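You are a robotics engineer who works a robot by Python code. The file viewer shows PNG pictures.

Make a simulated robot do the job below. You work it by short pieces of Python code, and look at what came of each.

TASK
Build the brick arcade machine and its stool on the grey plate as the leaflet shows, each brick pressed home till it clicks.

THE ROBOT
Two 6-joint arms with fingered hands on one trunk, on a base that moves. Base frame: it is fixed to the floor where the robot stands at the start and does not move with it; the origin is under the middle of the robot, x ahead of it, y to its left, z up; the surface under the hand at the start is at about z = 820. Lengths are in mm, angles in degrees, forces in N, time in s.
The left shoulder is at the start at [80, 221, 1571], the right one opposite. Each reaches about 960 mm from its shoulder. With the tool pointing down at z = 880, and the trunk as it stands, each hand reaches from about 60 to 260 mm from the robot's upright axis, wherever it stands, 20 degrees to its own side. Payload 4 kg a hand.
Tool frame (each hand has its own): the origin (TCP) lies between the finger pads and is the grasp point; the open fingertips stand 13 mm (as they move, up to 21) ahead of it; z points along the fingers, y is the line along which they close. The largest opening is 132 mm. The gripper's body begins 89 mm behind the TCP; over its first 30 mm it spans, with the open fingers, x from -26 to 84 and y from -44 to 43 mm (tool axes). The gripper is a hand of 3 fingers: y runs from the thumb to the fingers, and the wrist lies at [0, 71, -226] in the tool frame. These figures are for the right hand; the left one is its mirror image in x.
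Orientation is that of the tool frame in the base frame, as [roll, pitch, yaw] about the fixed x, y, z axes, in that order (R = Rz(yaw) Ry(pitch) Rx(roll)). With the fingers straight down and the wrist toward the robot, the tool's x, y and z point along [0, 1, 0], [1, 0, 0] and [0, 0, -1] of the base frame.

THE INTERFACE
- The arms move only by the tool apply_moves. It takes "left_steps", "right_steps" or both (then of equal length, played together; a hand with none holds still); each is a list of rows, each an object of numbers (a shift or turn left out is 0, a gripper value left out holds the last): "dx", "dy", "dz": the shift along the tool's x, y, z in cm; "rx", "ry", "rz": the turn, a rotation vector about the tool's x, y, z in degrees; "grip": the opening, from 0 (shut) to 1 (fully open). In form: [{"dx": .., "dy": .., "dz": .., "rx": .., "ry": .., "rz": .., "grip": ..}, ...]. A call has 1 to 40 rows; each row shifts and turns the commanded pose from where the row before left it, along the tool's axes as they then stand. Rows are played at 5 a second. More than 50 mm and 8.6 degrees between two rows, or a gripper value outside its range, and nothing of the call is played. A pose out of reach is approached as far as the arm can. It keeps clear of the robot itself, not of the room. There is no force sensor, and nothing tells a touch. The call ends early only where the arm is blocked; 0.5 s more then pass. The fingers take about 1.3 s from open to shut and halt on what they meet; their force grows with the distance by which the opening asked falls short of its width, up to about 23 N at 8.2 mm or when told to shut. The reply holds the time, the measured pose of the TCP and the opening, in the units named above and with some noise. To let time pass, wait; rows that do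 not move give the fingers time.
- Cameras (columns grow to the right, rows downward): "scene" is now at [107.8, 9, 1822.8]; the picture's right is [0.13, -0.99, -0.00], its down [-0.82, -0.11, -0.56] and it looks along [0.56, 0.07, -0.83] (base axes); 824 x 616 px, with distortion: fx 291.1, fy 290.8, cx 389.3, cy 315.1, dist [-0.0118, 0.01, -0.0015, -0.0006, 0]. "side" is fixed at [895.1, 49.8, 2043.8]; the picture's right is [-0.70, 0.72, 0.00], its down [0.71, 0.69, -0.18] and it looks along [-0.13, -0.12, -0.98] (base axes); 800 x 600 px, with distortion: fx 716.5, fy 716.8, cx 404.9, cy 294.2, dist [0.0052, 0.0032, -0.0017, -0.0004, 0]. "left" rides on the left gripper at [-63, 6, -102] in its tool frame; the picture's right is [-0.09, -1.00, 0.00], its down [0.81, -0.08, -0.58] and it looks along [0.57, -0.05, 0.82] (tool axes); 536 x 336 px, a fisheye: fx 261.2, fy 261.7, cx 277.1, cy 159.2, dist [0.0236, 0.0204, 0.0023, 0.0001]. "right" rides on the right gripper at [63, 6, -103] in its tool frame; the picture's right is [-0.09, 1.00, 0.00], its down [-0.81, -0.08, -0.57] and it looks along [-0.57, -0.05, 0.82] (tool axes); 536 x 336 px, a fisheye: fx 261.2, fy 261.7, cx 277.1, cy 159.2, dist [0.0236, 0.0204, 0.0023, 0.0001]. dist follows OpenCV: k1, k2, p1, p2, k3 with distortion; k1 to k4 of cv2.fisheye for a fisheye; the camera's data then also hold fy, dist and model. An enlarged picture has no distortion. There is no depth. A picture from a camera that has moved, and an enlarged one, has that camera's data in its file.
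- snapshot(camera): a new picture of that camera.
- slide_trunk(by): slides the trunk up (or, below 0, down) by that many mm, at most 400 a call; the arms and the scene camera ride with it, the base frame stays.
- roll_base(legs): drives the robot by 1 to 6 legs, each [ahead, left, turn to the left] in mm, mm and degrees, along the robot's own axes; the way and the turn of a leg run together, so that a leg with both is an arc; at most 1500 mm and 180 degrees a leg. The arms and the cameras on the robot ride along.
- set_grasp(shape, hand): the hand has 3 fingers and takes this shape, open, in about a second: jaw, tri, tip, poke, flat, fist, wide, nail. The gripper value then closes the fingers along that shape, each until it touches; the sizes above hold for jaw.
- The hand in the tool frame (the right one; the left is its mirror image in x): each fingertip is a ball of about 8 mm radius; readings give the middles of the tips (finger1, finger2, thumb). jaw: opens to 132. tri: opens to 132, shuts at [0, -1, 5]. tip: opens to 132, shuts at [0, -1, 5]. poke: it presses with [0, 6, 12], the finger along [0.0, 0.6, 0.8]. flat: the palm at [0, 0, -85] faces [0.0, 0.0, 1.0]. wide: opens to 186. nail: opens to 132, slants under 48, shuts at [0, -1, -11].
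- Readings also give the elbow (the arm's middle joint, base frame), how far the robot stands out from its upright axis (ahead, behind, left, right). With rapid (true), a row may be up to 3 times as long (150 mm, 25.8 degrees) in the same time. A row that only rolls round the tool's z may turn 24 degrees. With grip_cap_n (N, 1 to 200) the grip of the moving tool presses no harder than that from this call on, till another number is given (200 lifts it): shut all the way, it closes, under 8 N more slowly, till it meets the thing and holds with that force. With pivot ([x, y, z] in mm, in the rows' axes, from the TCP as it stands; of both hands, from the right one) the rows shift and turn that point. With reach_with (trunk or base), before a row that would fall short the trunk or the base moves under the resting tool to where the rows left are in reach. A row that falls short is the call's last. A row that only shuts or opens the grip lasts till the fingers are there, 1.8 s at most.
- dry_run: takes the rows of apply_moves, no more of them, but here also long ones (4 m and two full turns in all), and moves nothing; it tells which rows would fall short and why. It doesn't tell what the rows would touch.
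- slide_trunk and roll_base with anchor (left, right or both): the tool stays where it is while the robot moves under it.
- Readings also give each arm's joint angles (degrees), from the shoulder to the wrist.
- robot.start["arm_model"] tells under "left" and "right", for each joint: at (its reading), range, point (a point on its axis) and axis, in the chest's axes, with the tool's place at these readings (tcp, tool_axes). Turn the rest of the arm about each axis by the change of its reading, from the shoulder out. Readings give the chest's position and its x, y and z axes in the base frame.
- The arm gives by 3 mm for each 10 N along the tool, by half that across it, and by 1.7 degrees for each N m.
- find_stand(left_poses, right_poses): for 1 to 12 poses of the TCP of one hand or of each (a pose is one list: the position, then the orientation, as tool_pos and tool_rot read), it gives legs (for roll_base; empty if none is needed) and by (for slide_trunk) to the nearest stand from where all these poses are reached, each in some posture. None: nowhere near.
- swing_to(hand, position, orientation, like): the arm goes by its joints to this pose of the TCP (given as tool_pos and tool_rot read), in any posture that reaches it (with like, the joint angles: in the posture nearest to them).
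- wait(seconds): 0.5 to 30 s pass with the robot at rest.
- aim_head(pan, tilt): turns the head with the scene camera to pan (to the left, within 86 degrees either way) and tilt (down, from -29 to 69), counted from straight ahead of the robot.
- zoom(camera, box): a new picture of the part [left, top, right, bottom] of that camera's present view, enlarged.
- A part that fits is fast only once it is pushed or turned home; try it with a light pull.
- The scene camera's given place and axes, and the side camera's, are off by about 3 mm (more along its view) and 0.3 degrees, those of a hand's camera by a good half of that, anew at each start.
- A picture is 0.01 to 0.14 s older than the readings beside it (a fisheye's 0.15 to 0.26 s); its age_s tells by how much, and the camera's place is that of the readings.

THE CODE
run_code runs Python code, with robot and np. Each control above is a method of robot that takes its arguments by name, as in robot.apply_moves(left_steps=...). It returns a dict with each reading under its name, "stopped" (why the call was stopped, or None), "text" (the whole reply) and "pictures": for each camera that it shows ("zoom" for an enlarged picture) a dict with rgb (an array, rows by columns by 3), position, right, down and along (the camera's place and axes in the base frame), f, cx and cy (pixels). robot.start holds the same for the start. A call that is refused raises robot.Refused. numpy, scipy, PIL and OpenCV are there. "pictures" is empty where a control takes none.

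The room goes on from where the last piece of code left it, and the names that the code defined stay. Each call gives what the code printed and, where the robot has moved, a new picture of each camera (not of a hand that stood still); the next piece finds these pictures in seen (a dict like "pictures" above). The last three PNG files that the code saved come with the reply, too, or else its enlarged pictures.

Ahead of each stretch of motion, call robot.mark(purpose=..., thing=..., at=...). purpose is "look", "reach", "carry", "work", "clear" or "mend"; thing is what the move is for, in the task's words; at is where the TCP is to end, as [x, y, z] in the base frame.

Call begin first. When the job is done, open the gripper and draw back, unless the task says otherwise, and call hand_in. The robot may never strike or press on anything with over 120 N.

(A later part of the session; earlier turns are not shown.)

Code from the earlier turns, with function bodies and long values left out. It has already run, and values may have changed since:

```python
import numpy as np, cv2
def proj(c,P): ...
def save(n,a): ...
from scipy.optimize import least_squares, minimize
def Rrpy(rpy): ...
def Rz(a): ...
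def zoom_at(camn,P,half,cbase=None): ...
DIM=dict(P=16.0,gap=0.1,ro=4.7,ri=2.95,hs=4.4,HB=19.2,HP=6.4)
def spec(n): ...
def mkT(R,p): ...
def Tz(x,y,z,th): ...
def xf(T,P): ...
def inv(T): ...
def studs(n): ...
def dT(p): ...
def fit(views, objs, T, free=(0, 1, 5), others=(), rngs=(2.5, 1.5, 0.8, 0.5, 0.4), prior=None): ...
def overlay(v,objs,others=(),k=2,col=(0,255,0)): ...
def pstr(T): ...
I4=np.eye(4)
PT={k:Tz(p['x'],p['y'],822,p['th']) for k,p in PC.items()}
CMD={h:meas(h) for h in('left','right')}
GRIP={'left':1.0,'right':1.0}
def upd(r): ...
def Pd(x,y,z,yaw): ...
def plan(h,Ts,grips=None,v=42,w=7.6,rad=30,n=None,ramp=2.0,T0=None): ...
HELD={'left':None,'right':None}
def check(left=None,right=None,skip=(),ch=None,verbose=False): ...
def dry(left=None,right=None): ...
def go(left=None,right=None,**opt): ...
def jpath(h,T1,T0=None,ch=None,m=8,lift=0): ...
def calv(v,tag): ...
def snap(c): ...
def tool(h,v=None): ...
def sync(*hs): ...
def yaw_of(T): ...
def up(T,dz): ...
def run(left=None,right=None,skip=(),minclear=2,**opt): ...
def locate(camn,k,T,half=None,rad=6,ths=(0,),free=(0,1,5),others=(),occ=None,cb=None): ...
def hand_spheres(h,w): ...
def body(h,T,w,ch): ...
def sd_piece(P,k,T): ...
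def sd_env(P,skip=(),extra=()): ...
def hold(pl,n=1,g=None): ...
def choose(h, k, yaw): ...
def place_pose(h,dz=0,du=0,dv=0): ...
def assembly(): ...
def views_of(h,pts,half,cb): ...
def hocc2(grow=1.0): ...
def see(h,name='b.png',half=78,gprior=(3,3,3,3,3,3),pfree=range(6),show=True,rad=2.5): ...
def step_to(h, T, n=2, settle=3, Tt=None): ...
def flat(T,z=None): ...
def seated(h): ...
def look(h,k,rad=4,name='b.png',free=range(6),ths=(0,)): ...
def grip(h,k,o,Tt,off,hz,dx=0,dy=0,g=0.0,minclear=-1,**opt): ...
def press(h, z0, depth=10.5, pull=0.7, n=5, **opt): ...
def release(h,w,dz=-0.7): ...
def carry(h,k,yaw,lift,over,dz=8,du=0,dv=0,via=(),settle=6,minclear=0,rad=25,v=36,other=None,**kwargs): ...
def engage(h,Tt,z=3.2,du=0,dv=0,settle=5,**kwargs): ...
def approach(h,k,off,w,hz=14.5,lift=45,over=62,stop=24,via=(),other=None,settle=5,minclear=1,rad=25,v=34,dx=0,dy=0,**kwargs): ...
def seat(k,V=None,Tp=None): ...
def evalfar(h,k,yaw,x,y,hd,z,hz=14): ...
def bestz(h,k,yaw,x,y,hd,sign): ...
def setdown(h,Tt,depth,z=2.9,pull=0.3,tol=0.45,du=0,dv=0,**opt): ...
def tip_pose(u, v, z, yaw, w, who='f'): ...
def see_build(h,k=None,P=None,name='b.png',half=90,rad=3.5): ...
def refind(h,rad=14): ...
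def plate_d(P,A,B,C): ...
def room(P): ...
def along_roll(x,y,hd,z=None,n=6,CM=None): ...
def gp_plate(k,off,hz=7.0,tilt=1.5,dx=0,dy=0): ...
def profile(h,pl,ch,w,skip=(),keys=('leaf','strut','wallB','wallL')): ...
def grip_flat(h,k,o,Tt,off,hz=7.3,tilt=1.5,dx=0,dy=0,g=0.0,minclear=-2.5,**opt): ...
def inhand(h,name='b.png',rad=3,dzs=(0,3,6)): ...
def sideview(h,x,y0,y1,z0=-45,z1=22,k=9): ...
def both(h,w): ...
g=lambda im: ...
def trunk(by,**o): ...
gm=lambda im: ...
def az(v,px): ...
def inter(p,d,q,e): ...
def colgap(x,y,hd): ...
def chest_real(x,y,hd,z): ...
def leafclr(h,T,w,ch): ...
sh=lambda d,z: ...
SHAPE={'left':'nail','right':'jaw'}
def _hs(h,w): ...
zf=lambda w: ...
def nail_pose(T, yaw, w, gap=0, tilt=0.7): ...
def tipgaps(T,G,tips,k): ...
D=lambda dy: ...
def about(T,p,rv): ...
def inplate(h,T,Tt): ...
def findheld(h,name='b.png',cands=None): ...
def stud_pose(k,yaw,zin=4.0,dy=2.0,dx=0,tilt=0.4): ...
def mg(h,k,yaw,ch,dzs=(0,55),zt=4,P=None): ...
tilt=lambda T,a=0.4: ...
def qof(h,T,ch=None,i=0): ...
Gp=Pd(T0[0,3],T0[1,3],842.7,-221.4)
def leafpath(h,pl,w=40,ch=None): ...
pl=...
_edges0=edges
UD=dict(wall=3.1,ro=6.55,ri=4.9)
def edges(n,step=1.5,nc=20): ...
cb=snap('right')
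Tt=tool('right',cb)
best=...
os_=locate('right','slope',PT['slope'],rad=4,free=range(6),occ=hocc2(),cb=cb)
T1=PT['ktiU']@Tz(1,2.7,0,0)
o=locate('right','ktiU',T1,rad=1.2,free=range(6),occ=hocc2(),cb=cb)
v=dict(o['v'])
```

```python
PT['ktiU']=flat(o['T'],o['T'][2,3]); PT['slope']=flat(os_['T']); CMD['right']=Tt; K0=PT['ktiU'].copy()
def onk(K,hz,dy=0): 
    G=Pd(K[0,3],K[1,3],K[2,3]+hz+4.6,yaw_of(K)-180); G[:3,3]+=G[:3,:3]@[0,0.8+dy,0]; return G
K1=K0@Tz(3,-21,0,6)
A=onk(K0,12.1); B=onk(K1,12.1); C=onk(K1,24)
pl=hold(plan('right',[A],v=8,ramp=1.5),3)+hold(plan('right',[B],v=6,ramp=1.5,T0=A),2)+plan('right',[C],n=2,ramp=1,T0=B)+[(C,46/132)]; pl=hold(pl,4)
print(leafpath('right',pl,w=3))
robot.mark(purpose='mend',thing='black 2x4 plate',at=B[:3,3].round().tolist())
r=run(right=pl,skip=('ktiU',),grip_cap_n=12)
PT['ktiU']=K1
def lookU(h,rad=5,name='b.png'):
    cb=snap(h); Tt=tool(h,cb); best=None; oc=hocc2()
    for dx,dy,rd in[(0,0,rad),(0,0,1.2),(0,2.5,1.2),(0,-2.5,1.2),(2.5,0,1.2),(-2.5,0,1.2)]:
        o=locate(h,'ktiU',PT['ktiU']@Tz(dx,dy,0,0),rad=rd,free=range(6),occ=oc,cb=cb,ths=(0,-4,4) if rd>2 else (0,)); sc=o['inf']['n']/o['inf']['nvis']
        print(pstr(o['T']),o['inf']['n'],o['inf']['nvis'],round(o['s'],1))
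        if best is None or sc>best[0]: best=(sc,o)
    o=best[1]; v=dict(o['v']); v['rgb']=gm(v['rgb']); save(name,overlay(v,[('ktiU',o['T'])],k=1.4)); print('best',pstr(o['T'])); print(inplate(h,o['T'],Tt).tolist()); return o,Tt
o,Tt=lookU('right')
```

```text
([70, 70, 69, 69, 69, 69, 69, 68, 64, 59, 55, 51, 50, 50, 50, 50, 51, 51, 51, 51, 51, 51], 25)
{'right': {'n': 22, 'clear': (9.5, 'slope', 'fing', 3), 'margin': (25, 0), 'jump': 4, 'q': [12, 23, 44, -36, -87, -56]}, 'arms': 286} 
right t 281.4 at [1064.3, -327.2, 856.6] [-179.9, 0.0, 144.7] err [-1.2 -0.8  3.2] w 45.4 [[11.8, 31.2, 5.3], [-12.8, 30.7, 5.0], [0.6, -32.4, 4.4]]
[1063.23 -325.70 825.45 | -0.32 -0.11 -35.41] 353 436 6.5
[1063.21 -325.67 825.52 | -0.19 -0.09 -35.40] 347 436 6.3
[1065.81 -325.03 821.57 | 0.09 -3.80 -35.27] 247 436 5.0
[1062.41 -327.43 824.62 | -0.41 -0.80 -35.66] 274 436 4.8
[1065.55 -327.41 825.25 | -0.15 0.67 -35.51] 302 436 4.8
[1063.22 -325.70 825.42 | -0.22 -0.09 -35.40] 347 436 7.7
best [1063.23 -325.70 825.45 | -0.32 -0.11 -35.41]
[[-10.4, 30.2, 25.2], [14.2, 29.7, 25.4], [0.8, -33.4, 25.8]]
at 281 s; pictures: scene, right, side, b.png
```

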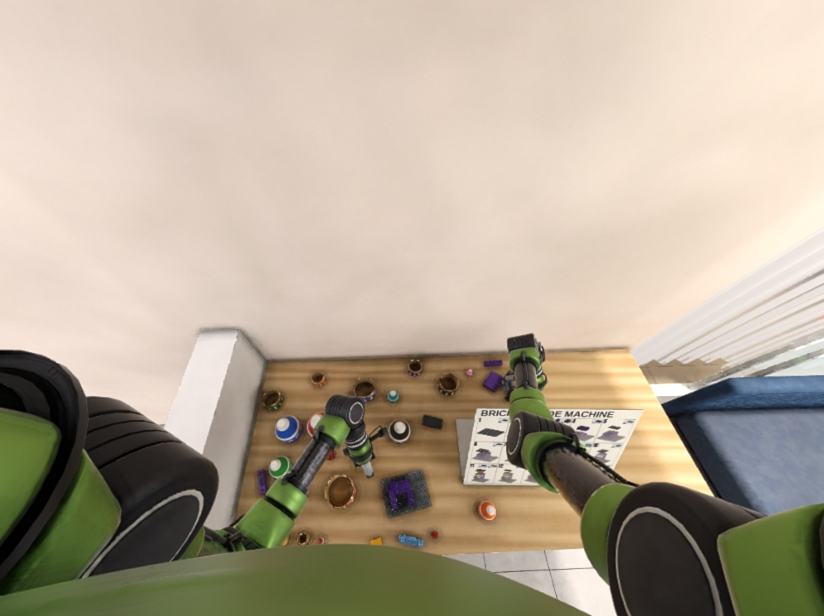

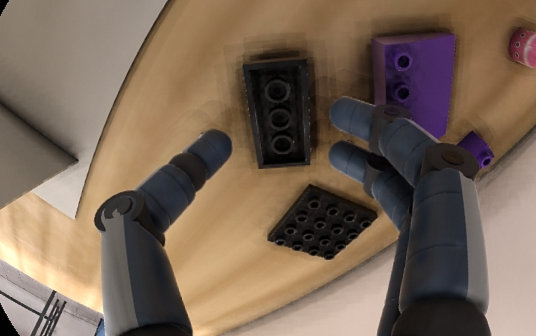

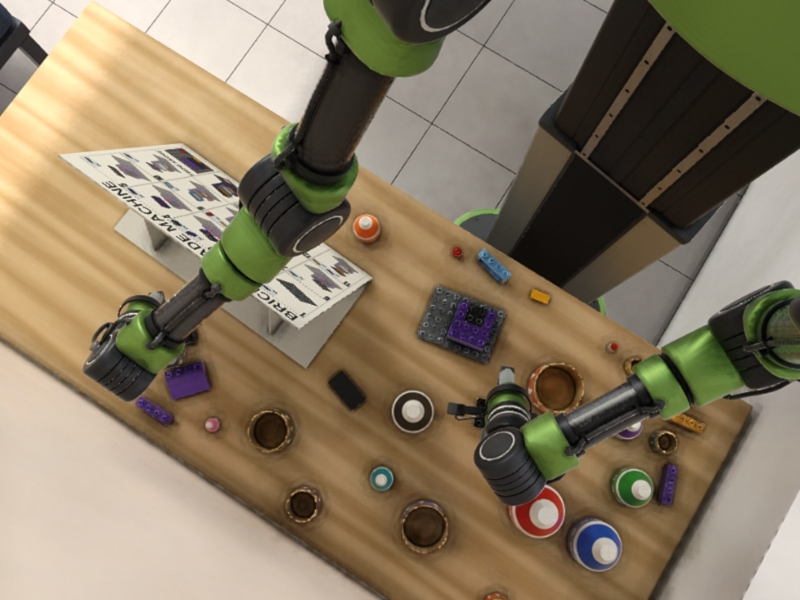

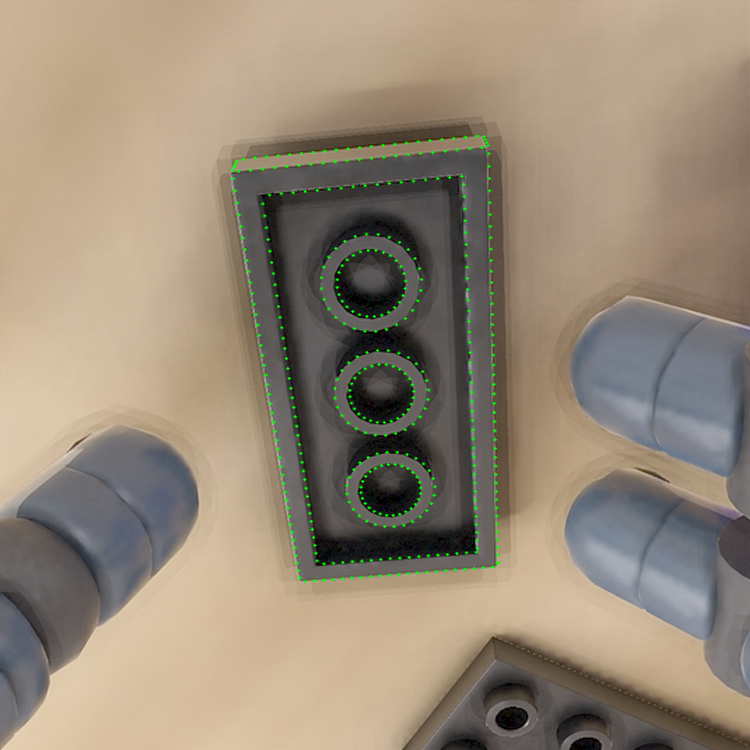

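```python
PT['ktiU']=flat(o['T'],o['T'][2,3]); CMD['right']=Tt
G=onk(PT['ktiU'],3.3)
robot.mark(purpose='reach',thing='black 2x4 plate',at=G[:3,3].round().tolist())
pl=hold(plan('right',[G],v=9,ramp=1.5),4); print(leafpath('right',pl,w=45))
r=run(right=pl,skip=('ktiU',))
o,Tt=look('right','ktiU',rad=1.5); print(inplate('right',o['T'],Tt).tolist())
```

```text
([50, 49, 48, 47, 47, 47, 47, 47, 47], 27)
{'right': {'n': 9, 'clear': (8.5, 'slope', 'fing', 4), 'margin': (27, 0), 'jump': 3, 'q': [12, 26, 35, -36, -83, -53]}, 'arms': 286} 
right t 283.4 at [1064.2, -324.3, 834.3] [180.0, 0.1, 144.7] err [0.5 0.7 1. ] w 45.8 [[11.6, 29.8, 4.8], [-12.8, 30.7, 5.0], [0.6, -32.4, 4.4]]
ktiU [1062.48 -325.69 827.16 | -0.06 0.33 -35.42] was [1063.23 -325.70 825.45 | 0.00 0.00 -35.41] s 7.5 357 436 0.02 | in tool [0.41 -2.19 7.51 | 179.93 -0.40 -179.95]
[[-11.2, 32.0, 2.7], [13.2, 32.9, 2.6], [-0.2, -30.2, 3.1]]
at 283 s; pictures: scene, right, side, b.png
```

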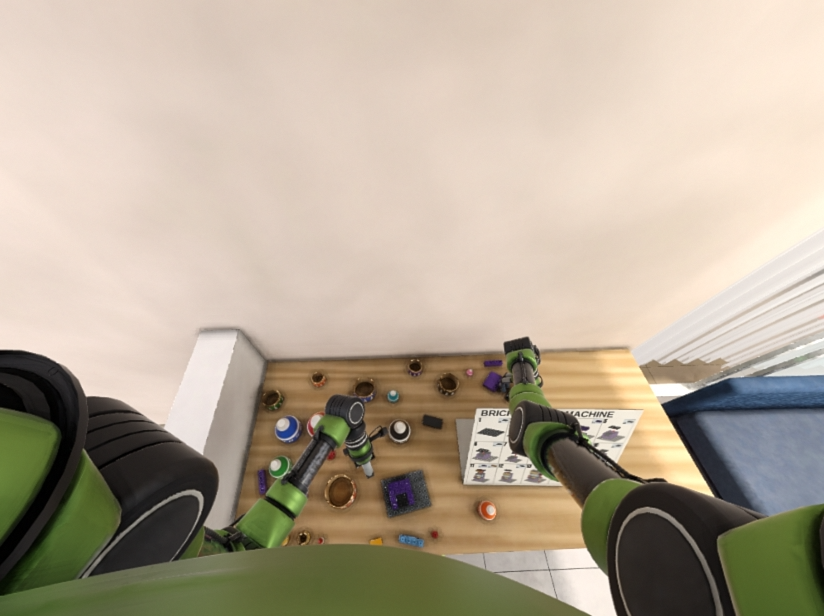

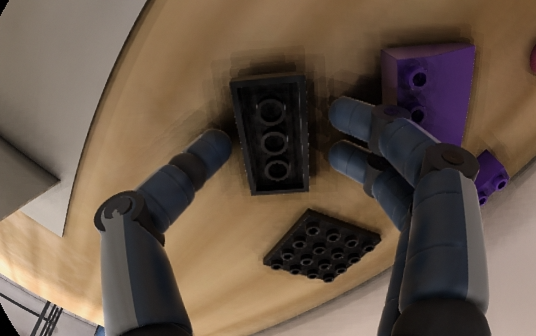

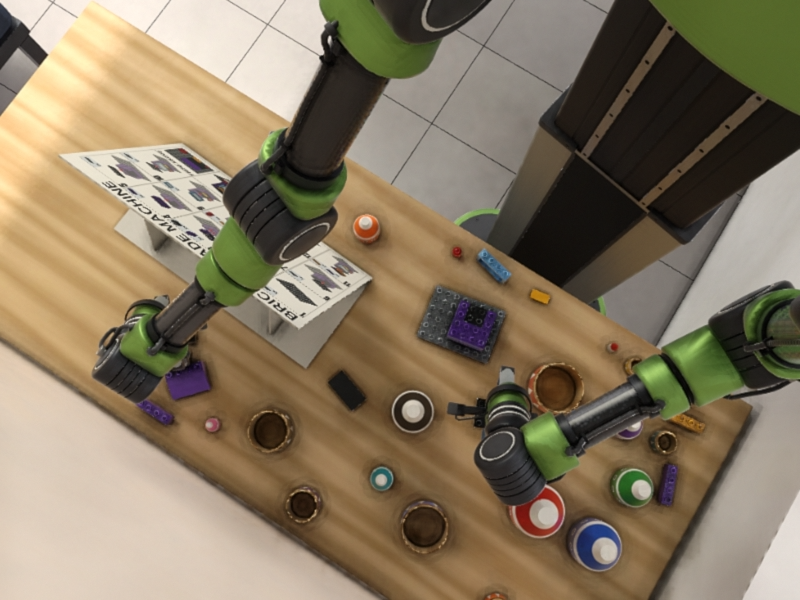

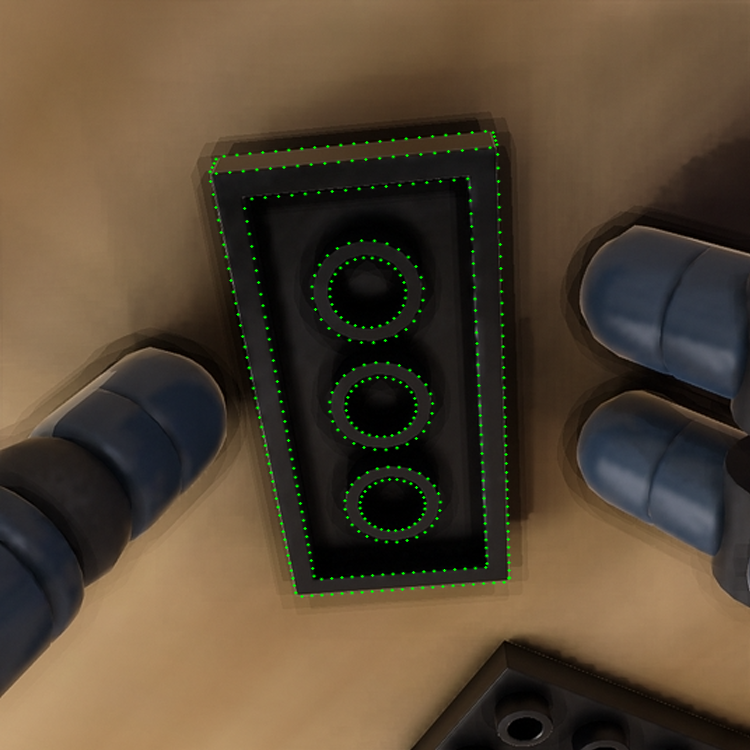

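```python
PT['ktiU']=flat(o['T'],o['T'][2,3]); C=CMD['right']
robot.mark(purpose='carry',thing='black 2x4 plate',at=up(C,25)[:3,3].round().tolist())
r=go(right=[(C,0.0),(C,None)],grip_cap_n=12)
o,Tt=look('right','ktiU',rad=2,name=None); print(inplate('right',o['T'],Tt).tolist()); HELD['right']=('ktiU',inv(Tt)@o['T'])
r=go(right=hold(plan('right',[up(C,22)],v=8,ramp=1.5),3))
o,Tt=findheld('right')
```

```text
right t 284.4 at [1062.9, -326.2, 834.4] [-179.8, 0.2, 144.6] err [-0.8 -1.2  1.1] w 28.0 [[12.0, 21.3, 4.6], [-11.7, 22.3, 4.5], [0.2, -24.8, 4.9]]
ktiU [1064.59 -324.75 827.71 | -0.09 0.40 -35.89] was [1062.48 -325.69 827.16 | 0.00 0.00 -35.42] s 6.7 326 413 0.01 | in tool [0.45 0.10 7.45 | -179.79 -0.51 -179.50]
[[-11.8, 21.1, 2.7], [11.9, 22.3, 3.0], [0.4, -24.9, 2.6]]
right t 286.2 at [1063.7, -324.8, 856.2] [-179.9, 0.0, 144.7] err [0.  0.2 0.9] w 28.3 [[12.2, 20.8, 5.2], [-12.3, 22.1, 4.5], [0.3, -22.6, 3.4]]
in hand [0.27 0.51 7.22 | 178.44 -0.17 -179.88] was [0.45 0.10 7.45 | -179.79 -0.51 -179.50] world [1064.17 -324.45 848.57 | -1.67 0.19 -35.49] 329 411 0.02
[[-12.0, 20.2, 2.5], [12.5, 21.5, 3.3], [0.0, -23.2, 3.2]]
at 286 s; pictures: scene, right, side, b.png
```

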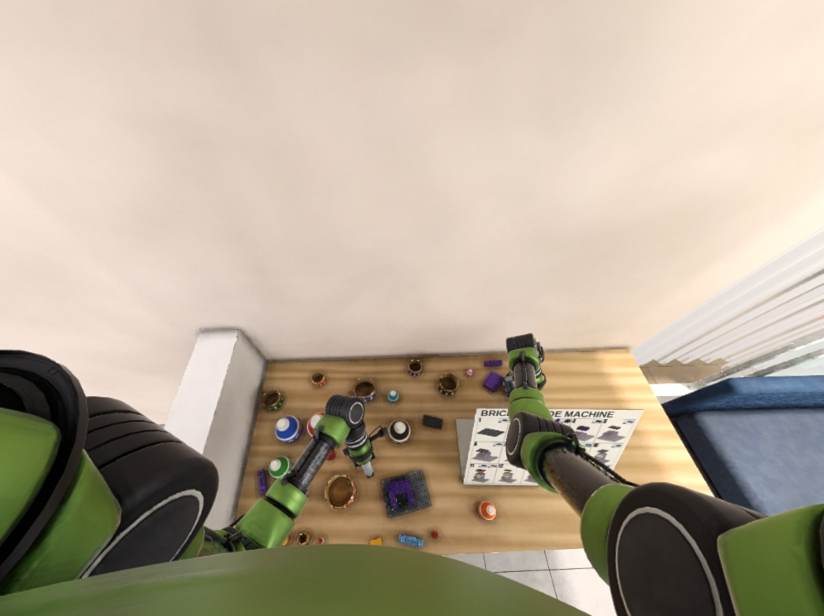

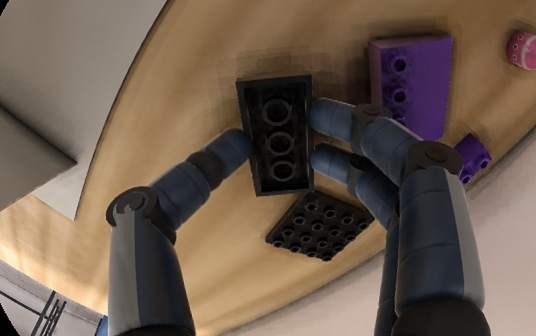

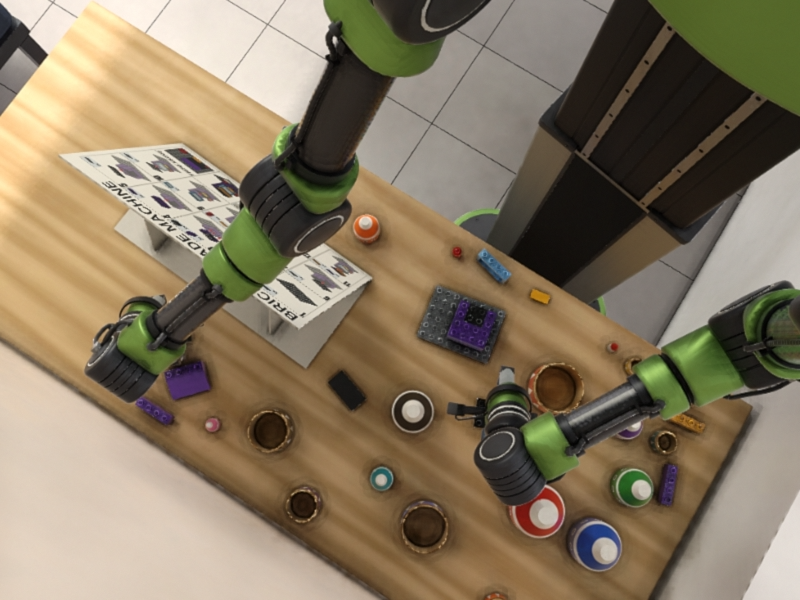

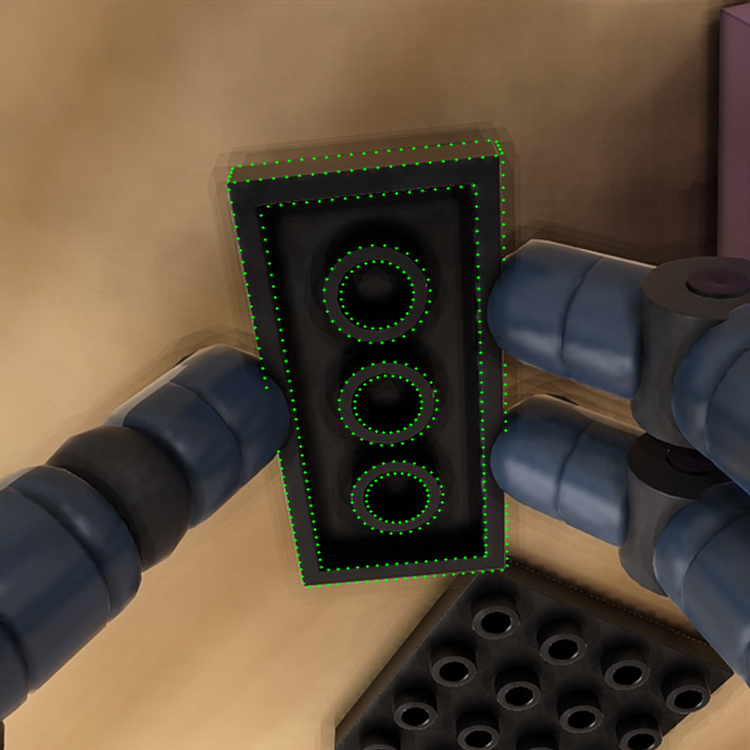

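```python
HELD['right']=('ktiU',inv(Tt)@o['T']); PT.pop('ktiU',None); PT.pop('ktiU',None)
def hoR(P,phi,el,psi):
    z=np.array([np.cos(np.radians(phi))*np.cos(np.radians(el)),np.sin(np.radians(phi))*np.cos(np.radians(el)),np.sin(np.radians(el))])
    x0=np.cross([0,0,1.],z); x0/=np.linalg.norm(x0); return mkT(np.c_[x0,np.cross(z,x0),z]@Rz(np.radians(psi)),P)
SHAPE['left']='jaw'; print('open here',check(left=[(CMD['left'],1.0)]))
gl=GRIP['left']; GRIP['left']=1.0
for P,phi,el,psi in[((810,70,1075),88,-15,-3),((800,60,1075),85,-12,0),((820,80,1090),85,-15,-8)]:
    HR=hoR(P,phi,el,psi); HL=HR@mkT(Rrpy([180,0,90]),[0,0,9.6]); HL0=HL@mkT(np.eye(3),[0,0,-32]); HL1=HL@mkT(np.eye(3),[0,0,-75])
    W=[Pd(1080,-308,905,-212),Pd(1100,-230,950,-182),Pd(1055,-70,990,-165)]
    plR=plan('right',W+jpath('right',HR,T0=W[-1],m=6),rad=40,v=34,w=7,ramp=3)
    WL=[up(CMD['left'],90)]; WL+=jpath('left',HL1,T0=WL[0],m=6,lift=20)+[HL0]
    plL=plan('left',WL,[None]*(len(WL)-2)+[80/132,None],rad=30,v=36,w=7.2,ramp=3,n=len(plR))
    print(P,qof('right',HR).round(),qof('left',HL).round(),check(plL,plR)); print(leafpath('right',plR,w=30)); print([T[:3,3].round().tolist() for T,_ in plL[::3]]); print([T[:3,3].round().tolist() for T,_ in plR[::3]])
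GRIP['left']=gl; SHAPE['left']='nail'
```

```text
open here {'left': {'n': 1, 'clear': (43.1, 'k34', 'fing', 0), 'margin': (12, 0), 'jump': 0, 'q': [-18, -20, 98, 30, -103, 51]}, 'arms': 286}
(810, 70, 1075) [-17. -32. 122.  32. -76. -75.] [ 17. -26.  84. 113. -81. 151.] {'left': {'n': 25, 'clear': (37.3, 'doll6', 'wrist', 22), 'margin': (0, 3), 'jump': 7, 'q': [28, -24, 81, 106, -89, 153]}, 'right': {'n': 25, 'clear': (15.1, 'leaf', 'link', 18), 'margin': (15, 11), 'jump': 7, 'q': [-17, -32, 122, 32, -76, -75]}, 'arms': 26}
([53, 60, 72, 76, 79, 84, 87, 86, 81, 75, 71, 69, 61, 48, 42, 41, 27, 17, 15, 21, 34, 50, 65, 75, 78], 15)
[[785.0, 151.0, 886.0], [780.0, 152.0, 964.0], [760.0, 152.0, 962.0], [745.0, 143.0, 966.0], [741.0, 129.0, 979.0], [751.0, 118.0, 999.0], [775.0, 121.0, 1023.0], [804.0, 141.0, 1047.0], [811.0, 110.0, 1064.0]]
[[1065.0, -323.0, 860.0], [1084.0, -291.0, 913.0], [1095.0, -238.0, 944.0], [1077.0, -149.0, 970.0], [1038.0, -61.0, 980.0], [963.0, -17.0, 957.0], [893.0, 26.0, 978.0], [834.0, 59.0, 1037.0], [810.0, 70.0, 1075.0]]
(800, 60, 1075) [-14. -35. 121.  36. -74. -76.] [ 15. -28.  88. 108. -79. 155.] {'left': {'n': 26, 'clear': (45.4, 'doll9', 'fing', 0), 'margin': (0, 3), 'jump': 6, 'q': [26, -25, 85, 102, -88, 157]}, 'right': {'n': 26, 'clear': (4.6, 'leaf', 'link', 18), 'margin': (15, 11), 'jump': 7, 'q': [-14, -35, 121, 36, -74, -76]}, 'arms': 26}
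([53, 59, 71, 76, 79, 83, 87, 87, 82, 76, 71, 69, 63, 47, 39, 35, 22, 9, 5, 9, 20, 36, 54, 70, 80, 84], 15)
[[785.0, 151.0, 886.0], [781.0, 152.0, 964.0], [763.0, 154.0, 964.0], [746.0, 147.0, 968.0], [739.0, 134.0, 979.0], [744.0, 122.0, 997.0], [762.0, 118.0, 1019.0], [790.0, 130.0, 1044.0], [804.0, 107.0, 1065.0]]
[[1065.0, -323.0, 860.0], [1083.0, -292.0, 912.0], [1095.0, -240.0, 943.0], [1078.0, -153.0, 969.0], [1041.0, -66.0, 981.0], [965.0, -27.0, 952.0], [894.0, 12.0, 965.0], [836.0, 43.0, 1015.0], [802.0, 59.0, 1071.0]]
(820, 80, 1090) [-21. -33. 124.  29. -71. -71.] [ 18. -24.  84. 113. -84. 151.] {'left': {'n': 25, 'clear': (33.7, 'doll4', 'wrist', 21), 'margin': (0, 3), 'jump': 7, 'q': [27, -21, 81, 108, -92, 153]}, 'right': {'n': 25, 'clear': (25.2, 'slope', 'fing', 0), 'margin': (15, 11), 'jump': 6, 'q': [-21, -33, 124, 29, -71, -71]}, 'arms': 26}
([53, 60, 72, 76, 79, 84, 87, 86, 81, 75, 71, 69, 63, 51, 47, 49, 36, 28, 27, 33, 45, 60, 75, 85, 89], 15)
[[785.0, 151.0, 886.0], [781.0, 151.0, 964.0], [765.0, 148.0, 965.0], [753.0, 138.0, 970.0], [752.0, 126.0, 985.0], [764.0, 118.0, 1007.0], [789.0, 125.0, 1034.0], [818.0, 150.0, 1061.0], [824.0, 120.0, 1079.0]]
[[1065.0, -323.0, 860.0], [1084.0, -291.0, 913.0], [1095.0, -238.0, 944.0], [1077.0, -149.0, 970.0], [1040.0, -59.0, 981.0], [971.0, -9.0, 962.0], [903.0, 37.0, 987.0], [845.0, 70.0, 1050.0], [820.0, 80.0, 1090.0]]
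at 286 s; pictures: none, as the robot has not moved
```

```python
SHAPE['left']='jaw'; gl=GRIP['left']; GRIP['left']=1.0
def mkho(P=(820,90,1095),phi=85,el=-13,psi=-8):
    HR=hoR(P,phi,el,psi); HL=HR@mkT(Rrpy([180,0,90]),[0,0,9.6]); HL0=HL@mkT(np.eye(3),[0,0,-30]); HL1=HL@mkT(np.eye(3),[0,0,-70])
    W=[Pd(1080,-308,905,-212),Pd(1100,-230,950,-185),Pd(1045,-45,1000,-175)]
    plR=plan('right',W+jpath('right',HR,T0=W[-1],m=6,lift=35),rad=40,v=32,w=6.5,ramp=3)
    WL=[up(CMD['left'],25)@mkT(Rrpy([0,0,-8]),[0,0,0])]; WL+=jpath('left',HL1,T0=WL[0],m=6,lift=70)+[HL0]
    plL=plan('left',WL,[None]*(len(WL)-2)+[80/132,None],rad=30,v=36,w=7.2,ramp=3,n=len(plR))
    return HR,HL,plL,plR
HR,HL,plL,plR=mkho()
print(qof('right',HR).round(),qof('left',HL).round(),check(plL,plR),dry(plL,plR)); print(leafpath('right',plR,w=30)); print([T[:3,3].round().tolist() for T,_ in plL[::3]]); print([T[:3,3].round().tolist() for T,_ in plR[::3]])
print([qof('left',T).round().astype(int).tolist() for T,_ in plL[::3]]); print([qof('right',T).round().astype(int).tolist() for T,_ in plR[::3]])
GRIP['left']=gl; SHAPE['left']='nail'; save('b.png',np.zeros((8,8,3)))
```

```text
[-23. -32. 124.  30. -69. -70.] [ 22. -25.  87. 109. -86. 153.] {'left': {'n': 27, 'clear': (44.2, 'p24F', 'fing', 0), 'margin': (7, 8), 'jump': 5, 'q': [30, -22, 84, 105, -93, 155]}, 'right': {'n': 27, 'clear': (25.2, 'slope', 'fing', 0), 'margin': (6, 13), 'jump': 6, 'q': [-23, -32, 124, 30, -69, -70]}, 'arms': 24} ['every row is in reach']
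([52, 59, 70, 77, 80, 85, 89, 87, 82, 76, 71, 74, 84, 85, 76, 70, 69, 56, 48, 45, 48, 55, 63, 74, 84, 91, 93], 6)
[[785.0, 151.0, 883.0], [778.0, 150.0, 916.0], [764.0, 147.0, 943.0], [755.0, 138.0, 972.0], [754.0, 127.0, 1001.0], [763.0, 120.0, 1027.0], [781.0, 121.0, 1048.0], [805.0, 139.0, 1065.0], [824.0, 151.0, 1080.0]]
[[1065.0, -323.0, 860.0], [1083.0, -292.0, 912.0], [1095.0, -236.0, 944.0], [1076.0, -150.0, 972.0], [1048.0, -62.0, 995.0], [992.0, -9.0, 992.0], [930.0, 32.0, 1005.0], [873.0, 67.0, 1038.0], [829.0, 87.0, 1083.0]]
[[-18, -21, 99, 30, -103, 52], [-14, -23, 105, 38, -105, 65], [-7, -23, 107, 47, -107, 82], [1, -23, 108, 57, -107, 98], [8, -23, 107, 67, -107, 113], [16, -23, 103, 76, -105, 126], [24, -22, 98, 85, -103, 138], [32, -20, 89, 94, -102, 148], [35, -20, 82, 103, -98, 155]]
[[11, 22, 47, -36, -89, -57], [7, 18, 61, -37, -96, -66], [-1, 15, 72, -39, -94, -79], [-12, 12, 81, -40, -101, -80], [-24, 11, 85, -39, -108, -78], [-25, 2, 98, -24, -104, -77], [-24, -9, 110, -6, -96, -74], [-24, -20, 118, 11, -85, -71], [-23, -30, 123, 27, -72, -70]]
at 286 s; pictures: scene, side, b.png
```

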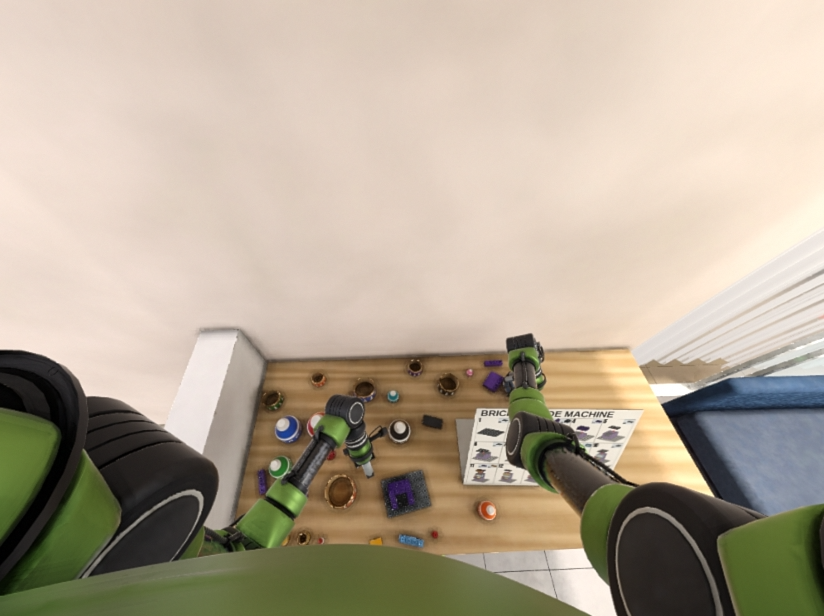

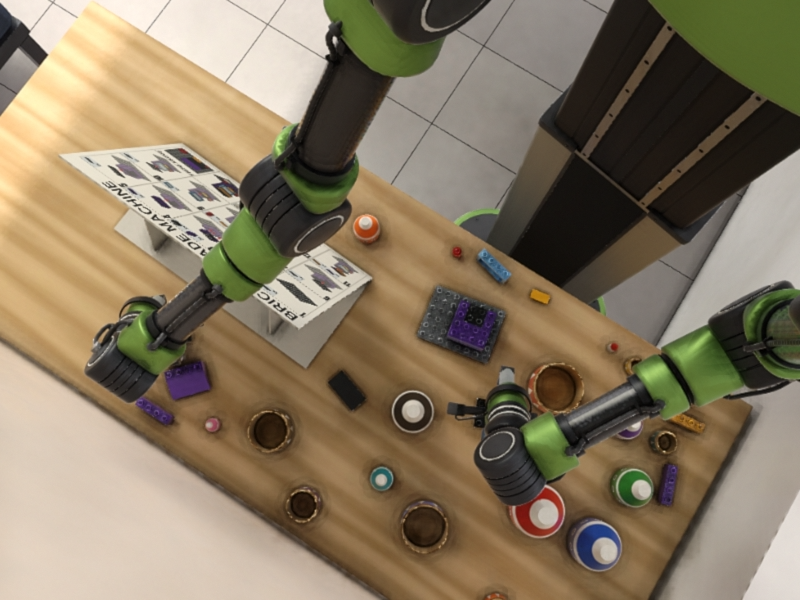

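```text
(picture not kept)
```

```python
robot.mark(purpose='mend',thing='black 2x4 plate',at=HR[:3,3].round().tolist())
upd(robot.set_grasp(shape='jaw',hand='left')); GRIP['left']=1.0; SHAPE['left']='jaw'
HR,HL,plL,plR=mkho()
r=run(left=hold(plL,6),right=hold(plR,6))
oR,TtR=findheld('right',name='a.png')
FL=mkT(Rrpy([180,0,0]),[0,0,spec('k24')[2]])   # upside-down model -> real plate frame
PT['k24']=oR['T']@FL
o,Tt=look('left','k24',rad=5); print(inplate('left',o['T'],Tt).tolist())
```

```text
{'left': {'n': 33, 'clear': (44.2, 'p24F', 'fing', 0), 'margin': (7, 8), 'jump': 5, 'q': [30, -22, 84, 105, -93, 155]}, 'right': {'n': 33, 'clear': (25.2, 'slope', 'fing', 0), 'margin': (6, 13), 'jump': 6, 'q': [-23, -32, 124, 30, -69, -70]}, 'arms': 24} 
left t 294.5 at [822.3, 125.4, 1084.8] [-32.6, -74.7, 118.6] err [-1.1 -3.  -1.3] w 79.4 [[-12.5, 47.4, 5.7], [12.4, 46.9, 5.2], [-0.2, -49.1, 4.4]]
right t 294.5 at [818.6, 89.3, 1094.1] [103.3, 8.1, 177.0] err [-1.4 -0.7 -0.9] w 28.8 [[11.5, 19.6, 3.5], [-11.8, 19.7, 3.9], [-0.5, -23.2, 3.2]]
in hand [-3.93 -1.38 13.12 | -178.40 2.64 179.47] was [0.27 0.51 7.22 | 178.44 -0.17 -179.88] world [824.39 101.89 1088.97 | 78.68 -9.18 -5.52] 272 408 0.05
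[[-14.8, 21.4, 9.7], [8.5, 21.2, 8.2], [-3.2, -21.5, 10.7]]
k24 [823.28 94.57 1091.51 | -103.33 -8.22 -2.92] was [823.63 96.01 1090.14 | -101.32 -9.18 -5.52] s 6.9 314 485 0.08 | in tool [-1.04 -2.51 33.09 | 179.50 0.35 -89.84]
[[-49.8, 11.1, 27.8], [-49.2, -13.8, 28.1], [46.8, -0.9, 28.4]]
at 294 s; pictures: scene, right, left, side, a.png, b.png
```

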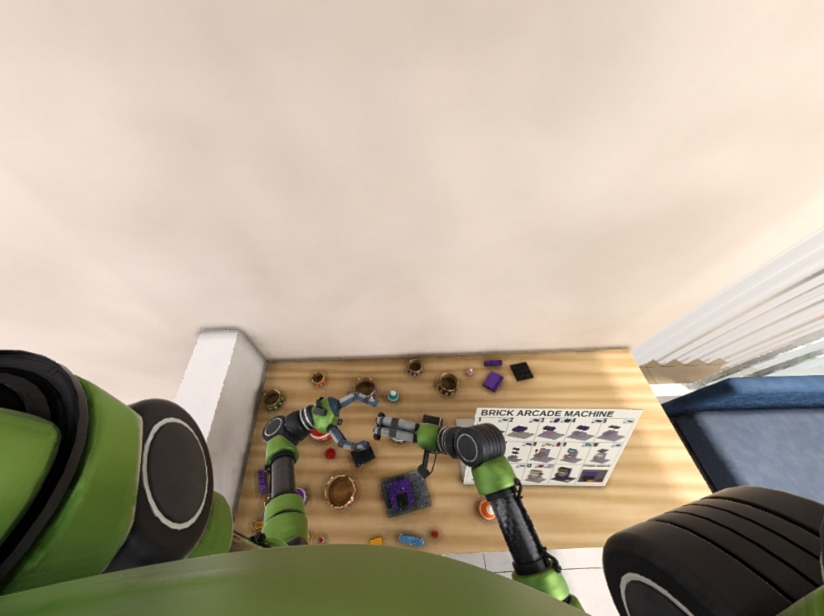

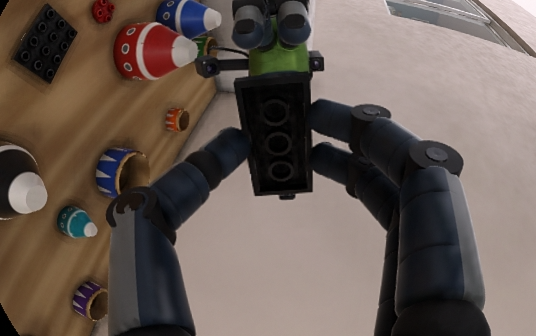

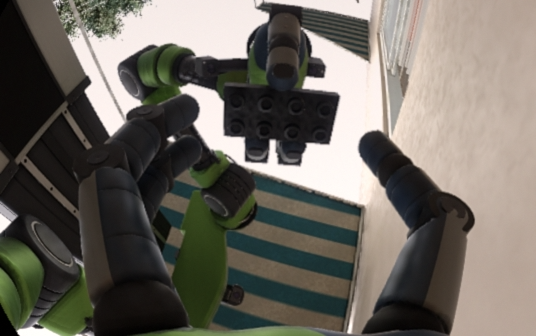

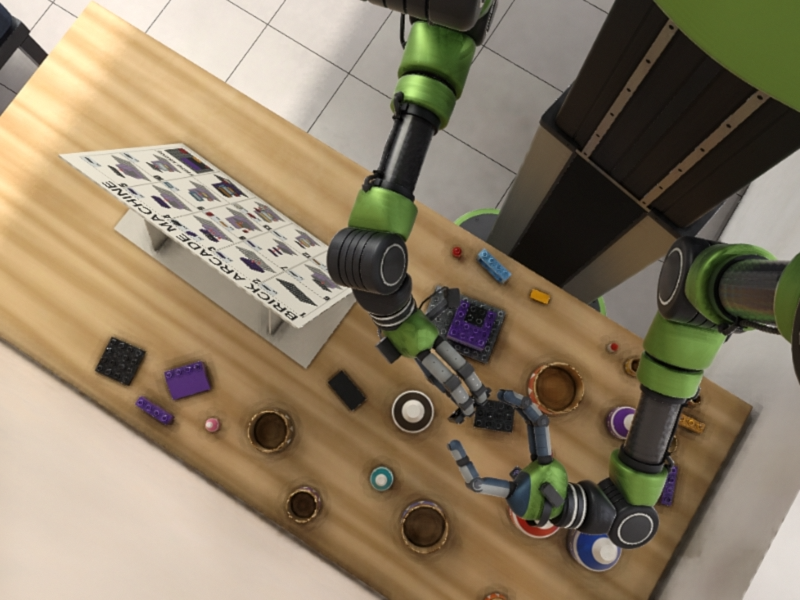

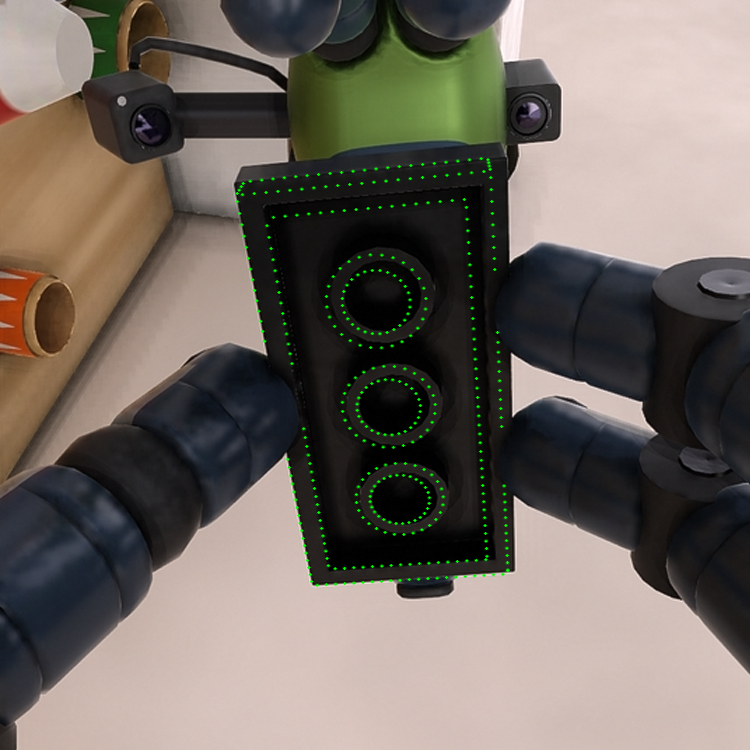

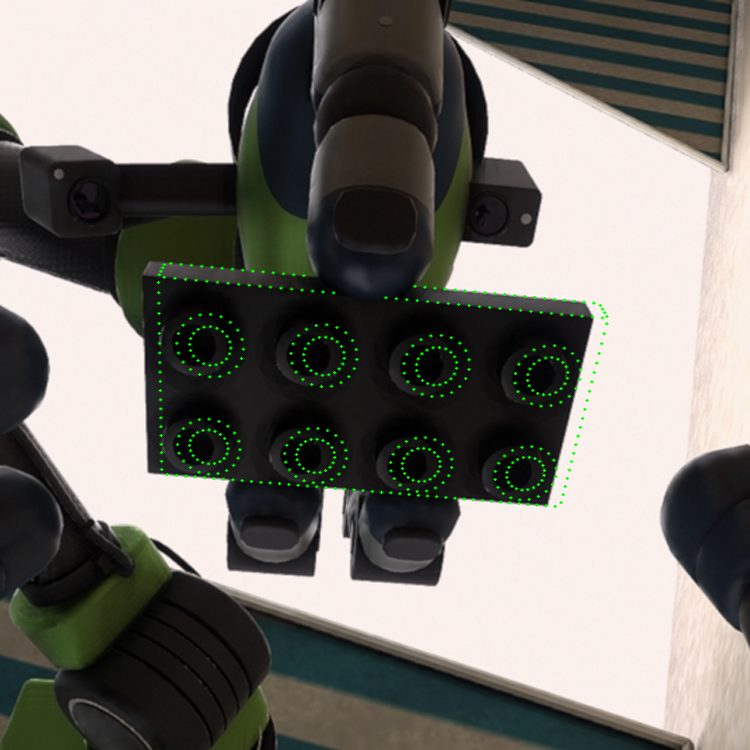

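```python
def gfit(h,k,T,half=None,d=2.0,gam=0.55,name='b.png',cb=None,others=(),ds=None,occ=None,kk=1.4):
    cb=cb if cb is not None else snap(h); Tt=tool(h,cb) if h in('left','right') else None; c=xf(T,[0,0,spec(k)[2]/2])
    half=half or max(44,1.25*cb['f']*(np.hypot(*spec(k)[:2])*8+3)/np.linalg.norm(c-cb['position']))
    v=calv(zoom_at(h,c,half,cb),h); v['rgb']=np.clip(255*(v['rgb']/255.)**gam,0,255).astype(np.uint8); v['occ']=hocc2() if occ is None else occ; out=[]
    for dx,dy in ds or[(0,0),(d,0),(-d,0),(0,d),(0,-d)]:
        T1,inf=fit([v],[(k,I4)],T@Tz(dx,dy,0,0),free=(0,1,5),rngs=(1.8,1.2,0.8),others=others); T1,inf=fit([v],[(k,I4)],T1,free=range(6),rngs=(1,0.8,0.6,0.4,0.3),others=others,prior=[5,5,5,3,3,5])
        out.append((inf['n']/inf['nvis'],T1,inf))
    out.sort(key=lambda a:-a[0])
    for s,T1,inf in out[:3]: print('  ',round(s,2),inf['med'],pstr(inv(Tt)@T1) if Tt is not None else pstr(T1))
    s,T1,inf=out[0]
    if name: save(name,overlay(v,[(k,T1)],others,k=kk))
    if Tt is not None: print(inplate(h,T1,Tt).tolist(),inf['sd'])
    return dict(T=T1,v=v,inf=inf),Tt
oR,TtR=gfit('right','ktiU',tool('right')@HELD['right'][1],name='a.png')
o,Tt=gfit('left','k24',oR['T']@FL); print(pstr(inv(oR['T']@FL)@o['T']))
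```

```text
0.84 0.02 [-0.20 -0.46 8.25 | 179.96 0.23 180.00]
   0.83 0.02 [-0.19 -0.46 8.24 | 179.92 0.21 -180.00]
   0.67 0.07 [1.39 -0.17 7.03 | -178.27 2.08 179.69]
[[-11.7, 20.1, 4.8], [11.6, 20.2, 4.3], [0.3, -22.7, 5.0]] [0.17, 0.07, 0.29, 0.72, 0.34, 0.14]
   0.73 0.03 [-3.22 -0.36 33.10 | -179.73 0.63 -89.83]
   0.73 0.03 [-3.23 -0.36 33.10 | -179.72 0.61 -89.83]
   0.73 0.03 [-3.22 -0.36 33.10 | -179.75 0.68 -89.84]
[[-47.5, 9.3, 27.9], [-46.9, -15.6, 28.5], [49.1, -2.7, 28.2]] [0.05, 0.18, 0.23, 0.65, 0.54, 0.22]
[1.25 2.26 3.16 | 0.80 -0.59 -0.18]
at 294 s; pictures: a.png, b.png
```

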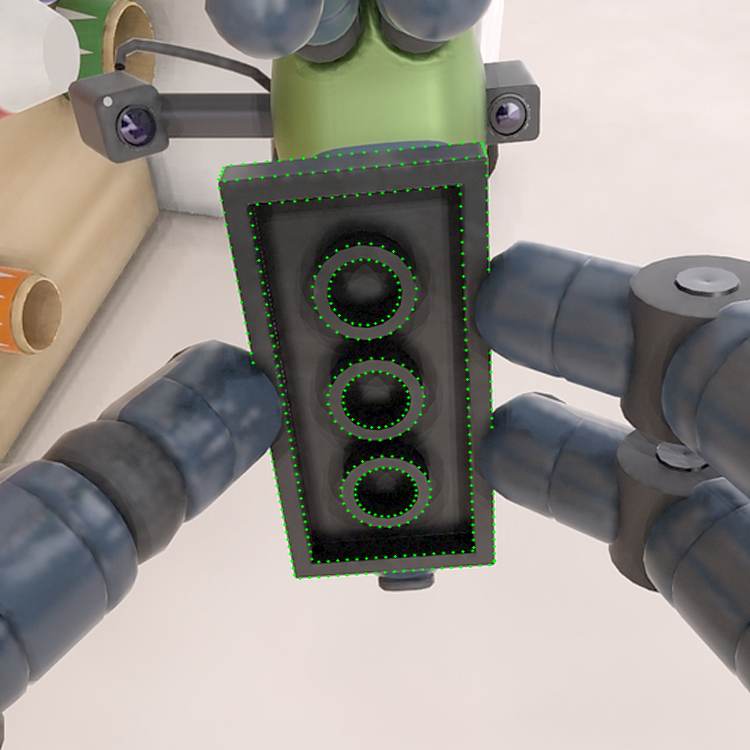

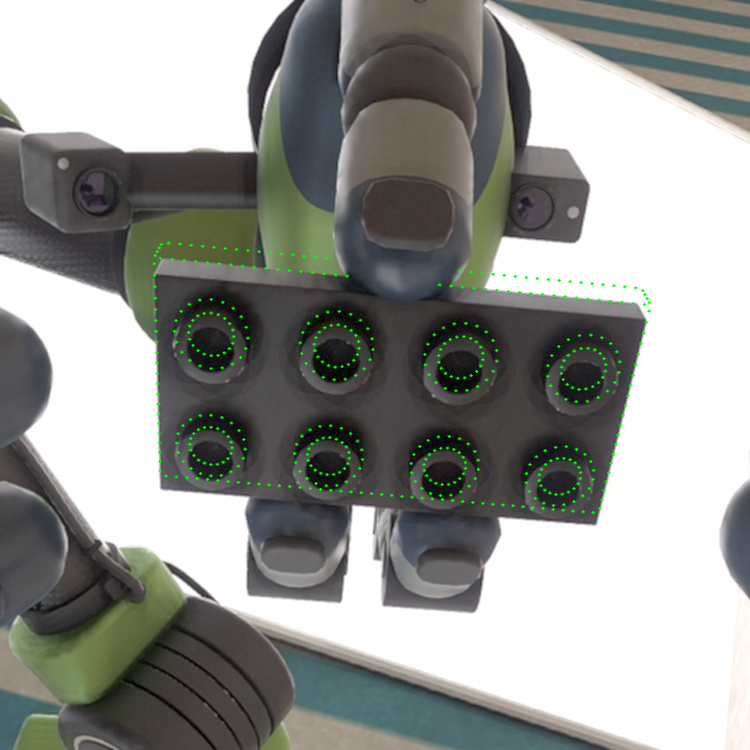

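```python
o,Tt=gfit('left','k24',o['T'],ds=[(0,-2.3),(0,-3.2),(0,2.5),(0,3.3)]); print(pstr(inv(oR['T']@FL)@o['T']))
```

```text
0.75 0.01 [-3.20 -0.37 33.04 | 179.99 0.45 -89.79]
   0.68 0.03 [-3.52 -0.38 33.05 | 178.66 0.22 -89.64]
   0.55 0.08 [-0.51 -0.34 32.17 | -177.24 -2.66 -90.93]
[[-47.6, 9.1, 27.7], [-47.0, -15.8, 28.2], [49.0, -2.8, 28.3]] [0.05, 0.19, 0.21, 0.76, 0.49, 0.21]
[1.26 2.23 3.22 | 0.52 -0.41 -0.22]
at 294 s; pictures: b.png
```

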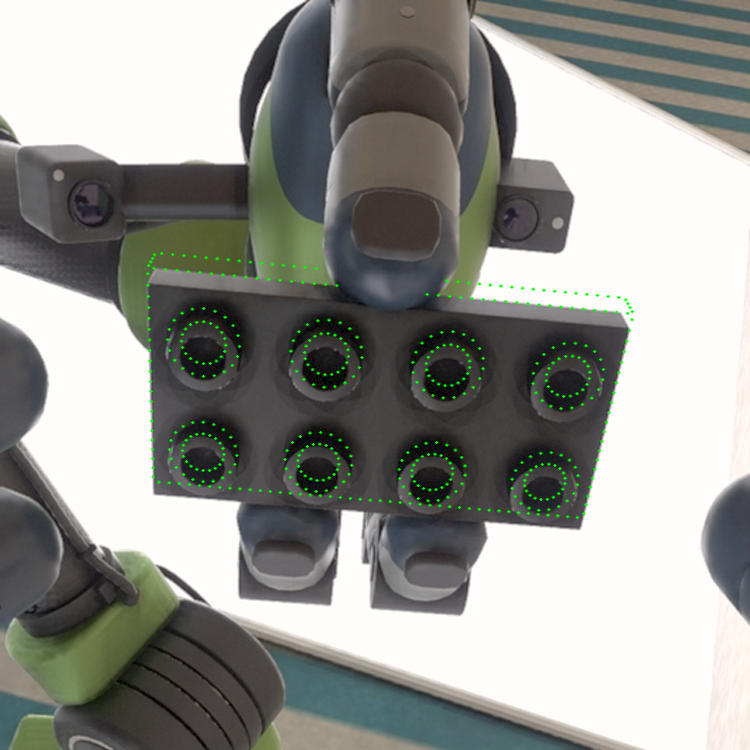

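```python
v=o['v']; T=o['T']; a,b,hh,hs=32-DIM['gap'],16-DIM['gap'],spec('k24')[2],DIM['hs']
px=np.array([(153,270),(623,313),(150,282),(632,328),(154,494),(582,529),(203,357),(326,368),(448,378),(567,388),(203,465),(317,474),(431,484),(543,493)],float); px=(px+0.5)/1.4-0.5
M=np.array([(sx*a,sy*b,z) for sx in(-1,1) for sy in(-1,1) for z in(0,hh)]+[(x,y,hh+hs) for x,y in studs('k24')])
uv=proj(v,xf(T,M))+[0,8]; idx=[int(np.argmin(np.linalg.norm(uv-p_,axis=1))) for p_ in px]; print(M[idx].round().tolist())
s=least_squares(lambda x:(proj(v,xf(T@dT(x),M[idx]))-px).ravel(),np.zeros(6)); T1=T@dT(s.x); print(np.abs(s.fun).max().round(2),pstr(inv(Tt)@T1))
T2,inf=fit([v],[('k24',I4)],T1,free=range(6),rngs=(0.5,0.4,0.3,0.25),prior=[2,2,2,2,2,2]); print(pstr(inv(Tt)@T2),inf); save('b.png',overlay(v,[('k24',T2)],k=1.4)); print(pstr(inv(oR['T']@FL)@T2))
```

```text
[[-32.0, 16.0, 0.0], [32.0, 16.0, 0.0], [-32.0, 16.0, 6.0], [32.0, 16.0, 6.0], [-32.0, -16.0, 6.0], [32.0, -16.0, 6.0], [-24.0, 8.0, 10.0], [-8.0, 8.0, 10.0], [8.0, 8.0, 10.0], [24.0, 8.0, 10.0], [-24.0, -8.0, 10.0], [-8.0, -8.0, 10.0], [8.0, -8.0, 10.0], [24.0, -8.0, 10.0]]
1.98 [-1.37 -0.49 32.56 | 179.62 0.32 -89.86]
[-1.08 -0.37 33.08 | 179.56 0.40 -89.84] {'n': 230, 'nvis': 483, 'med': 0.01, 'sd': [0.05, 0.12, 0.21, 0.44, 0.65, 0.25]}
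[1.26 0.12 3.16 | 0.09 -0.36 -0.18]
at 294 s; pictures: b.png
```

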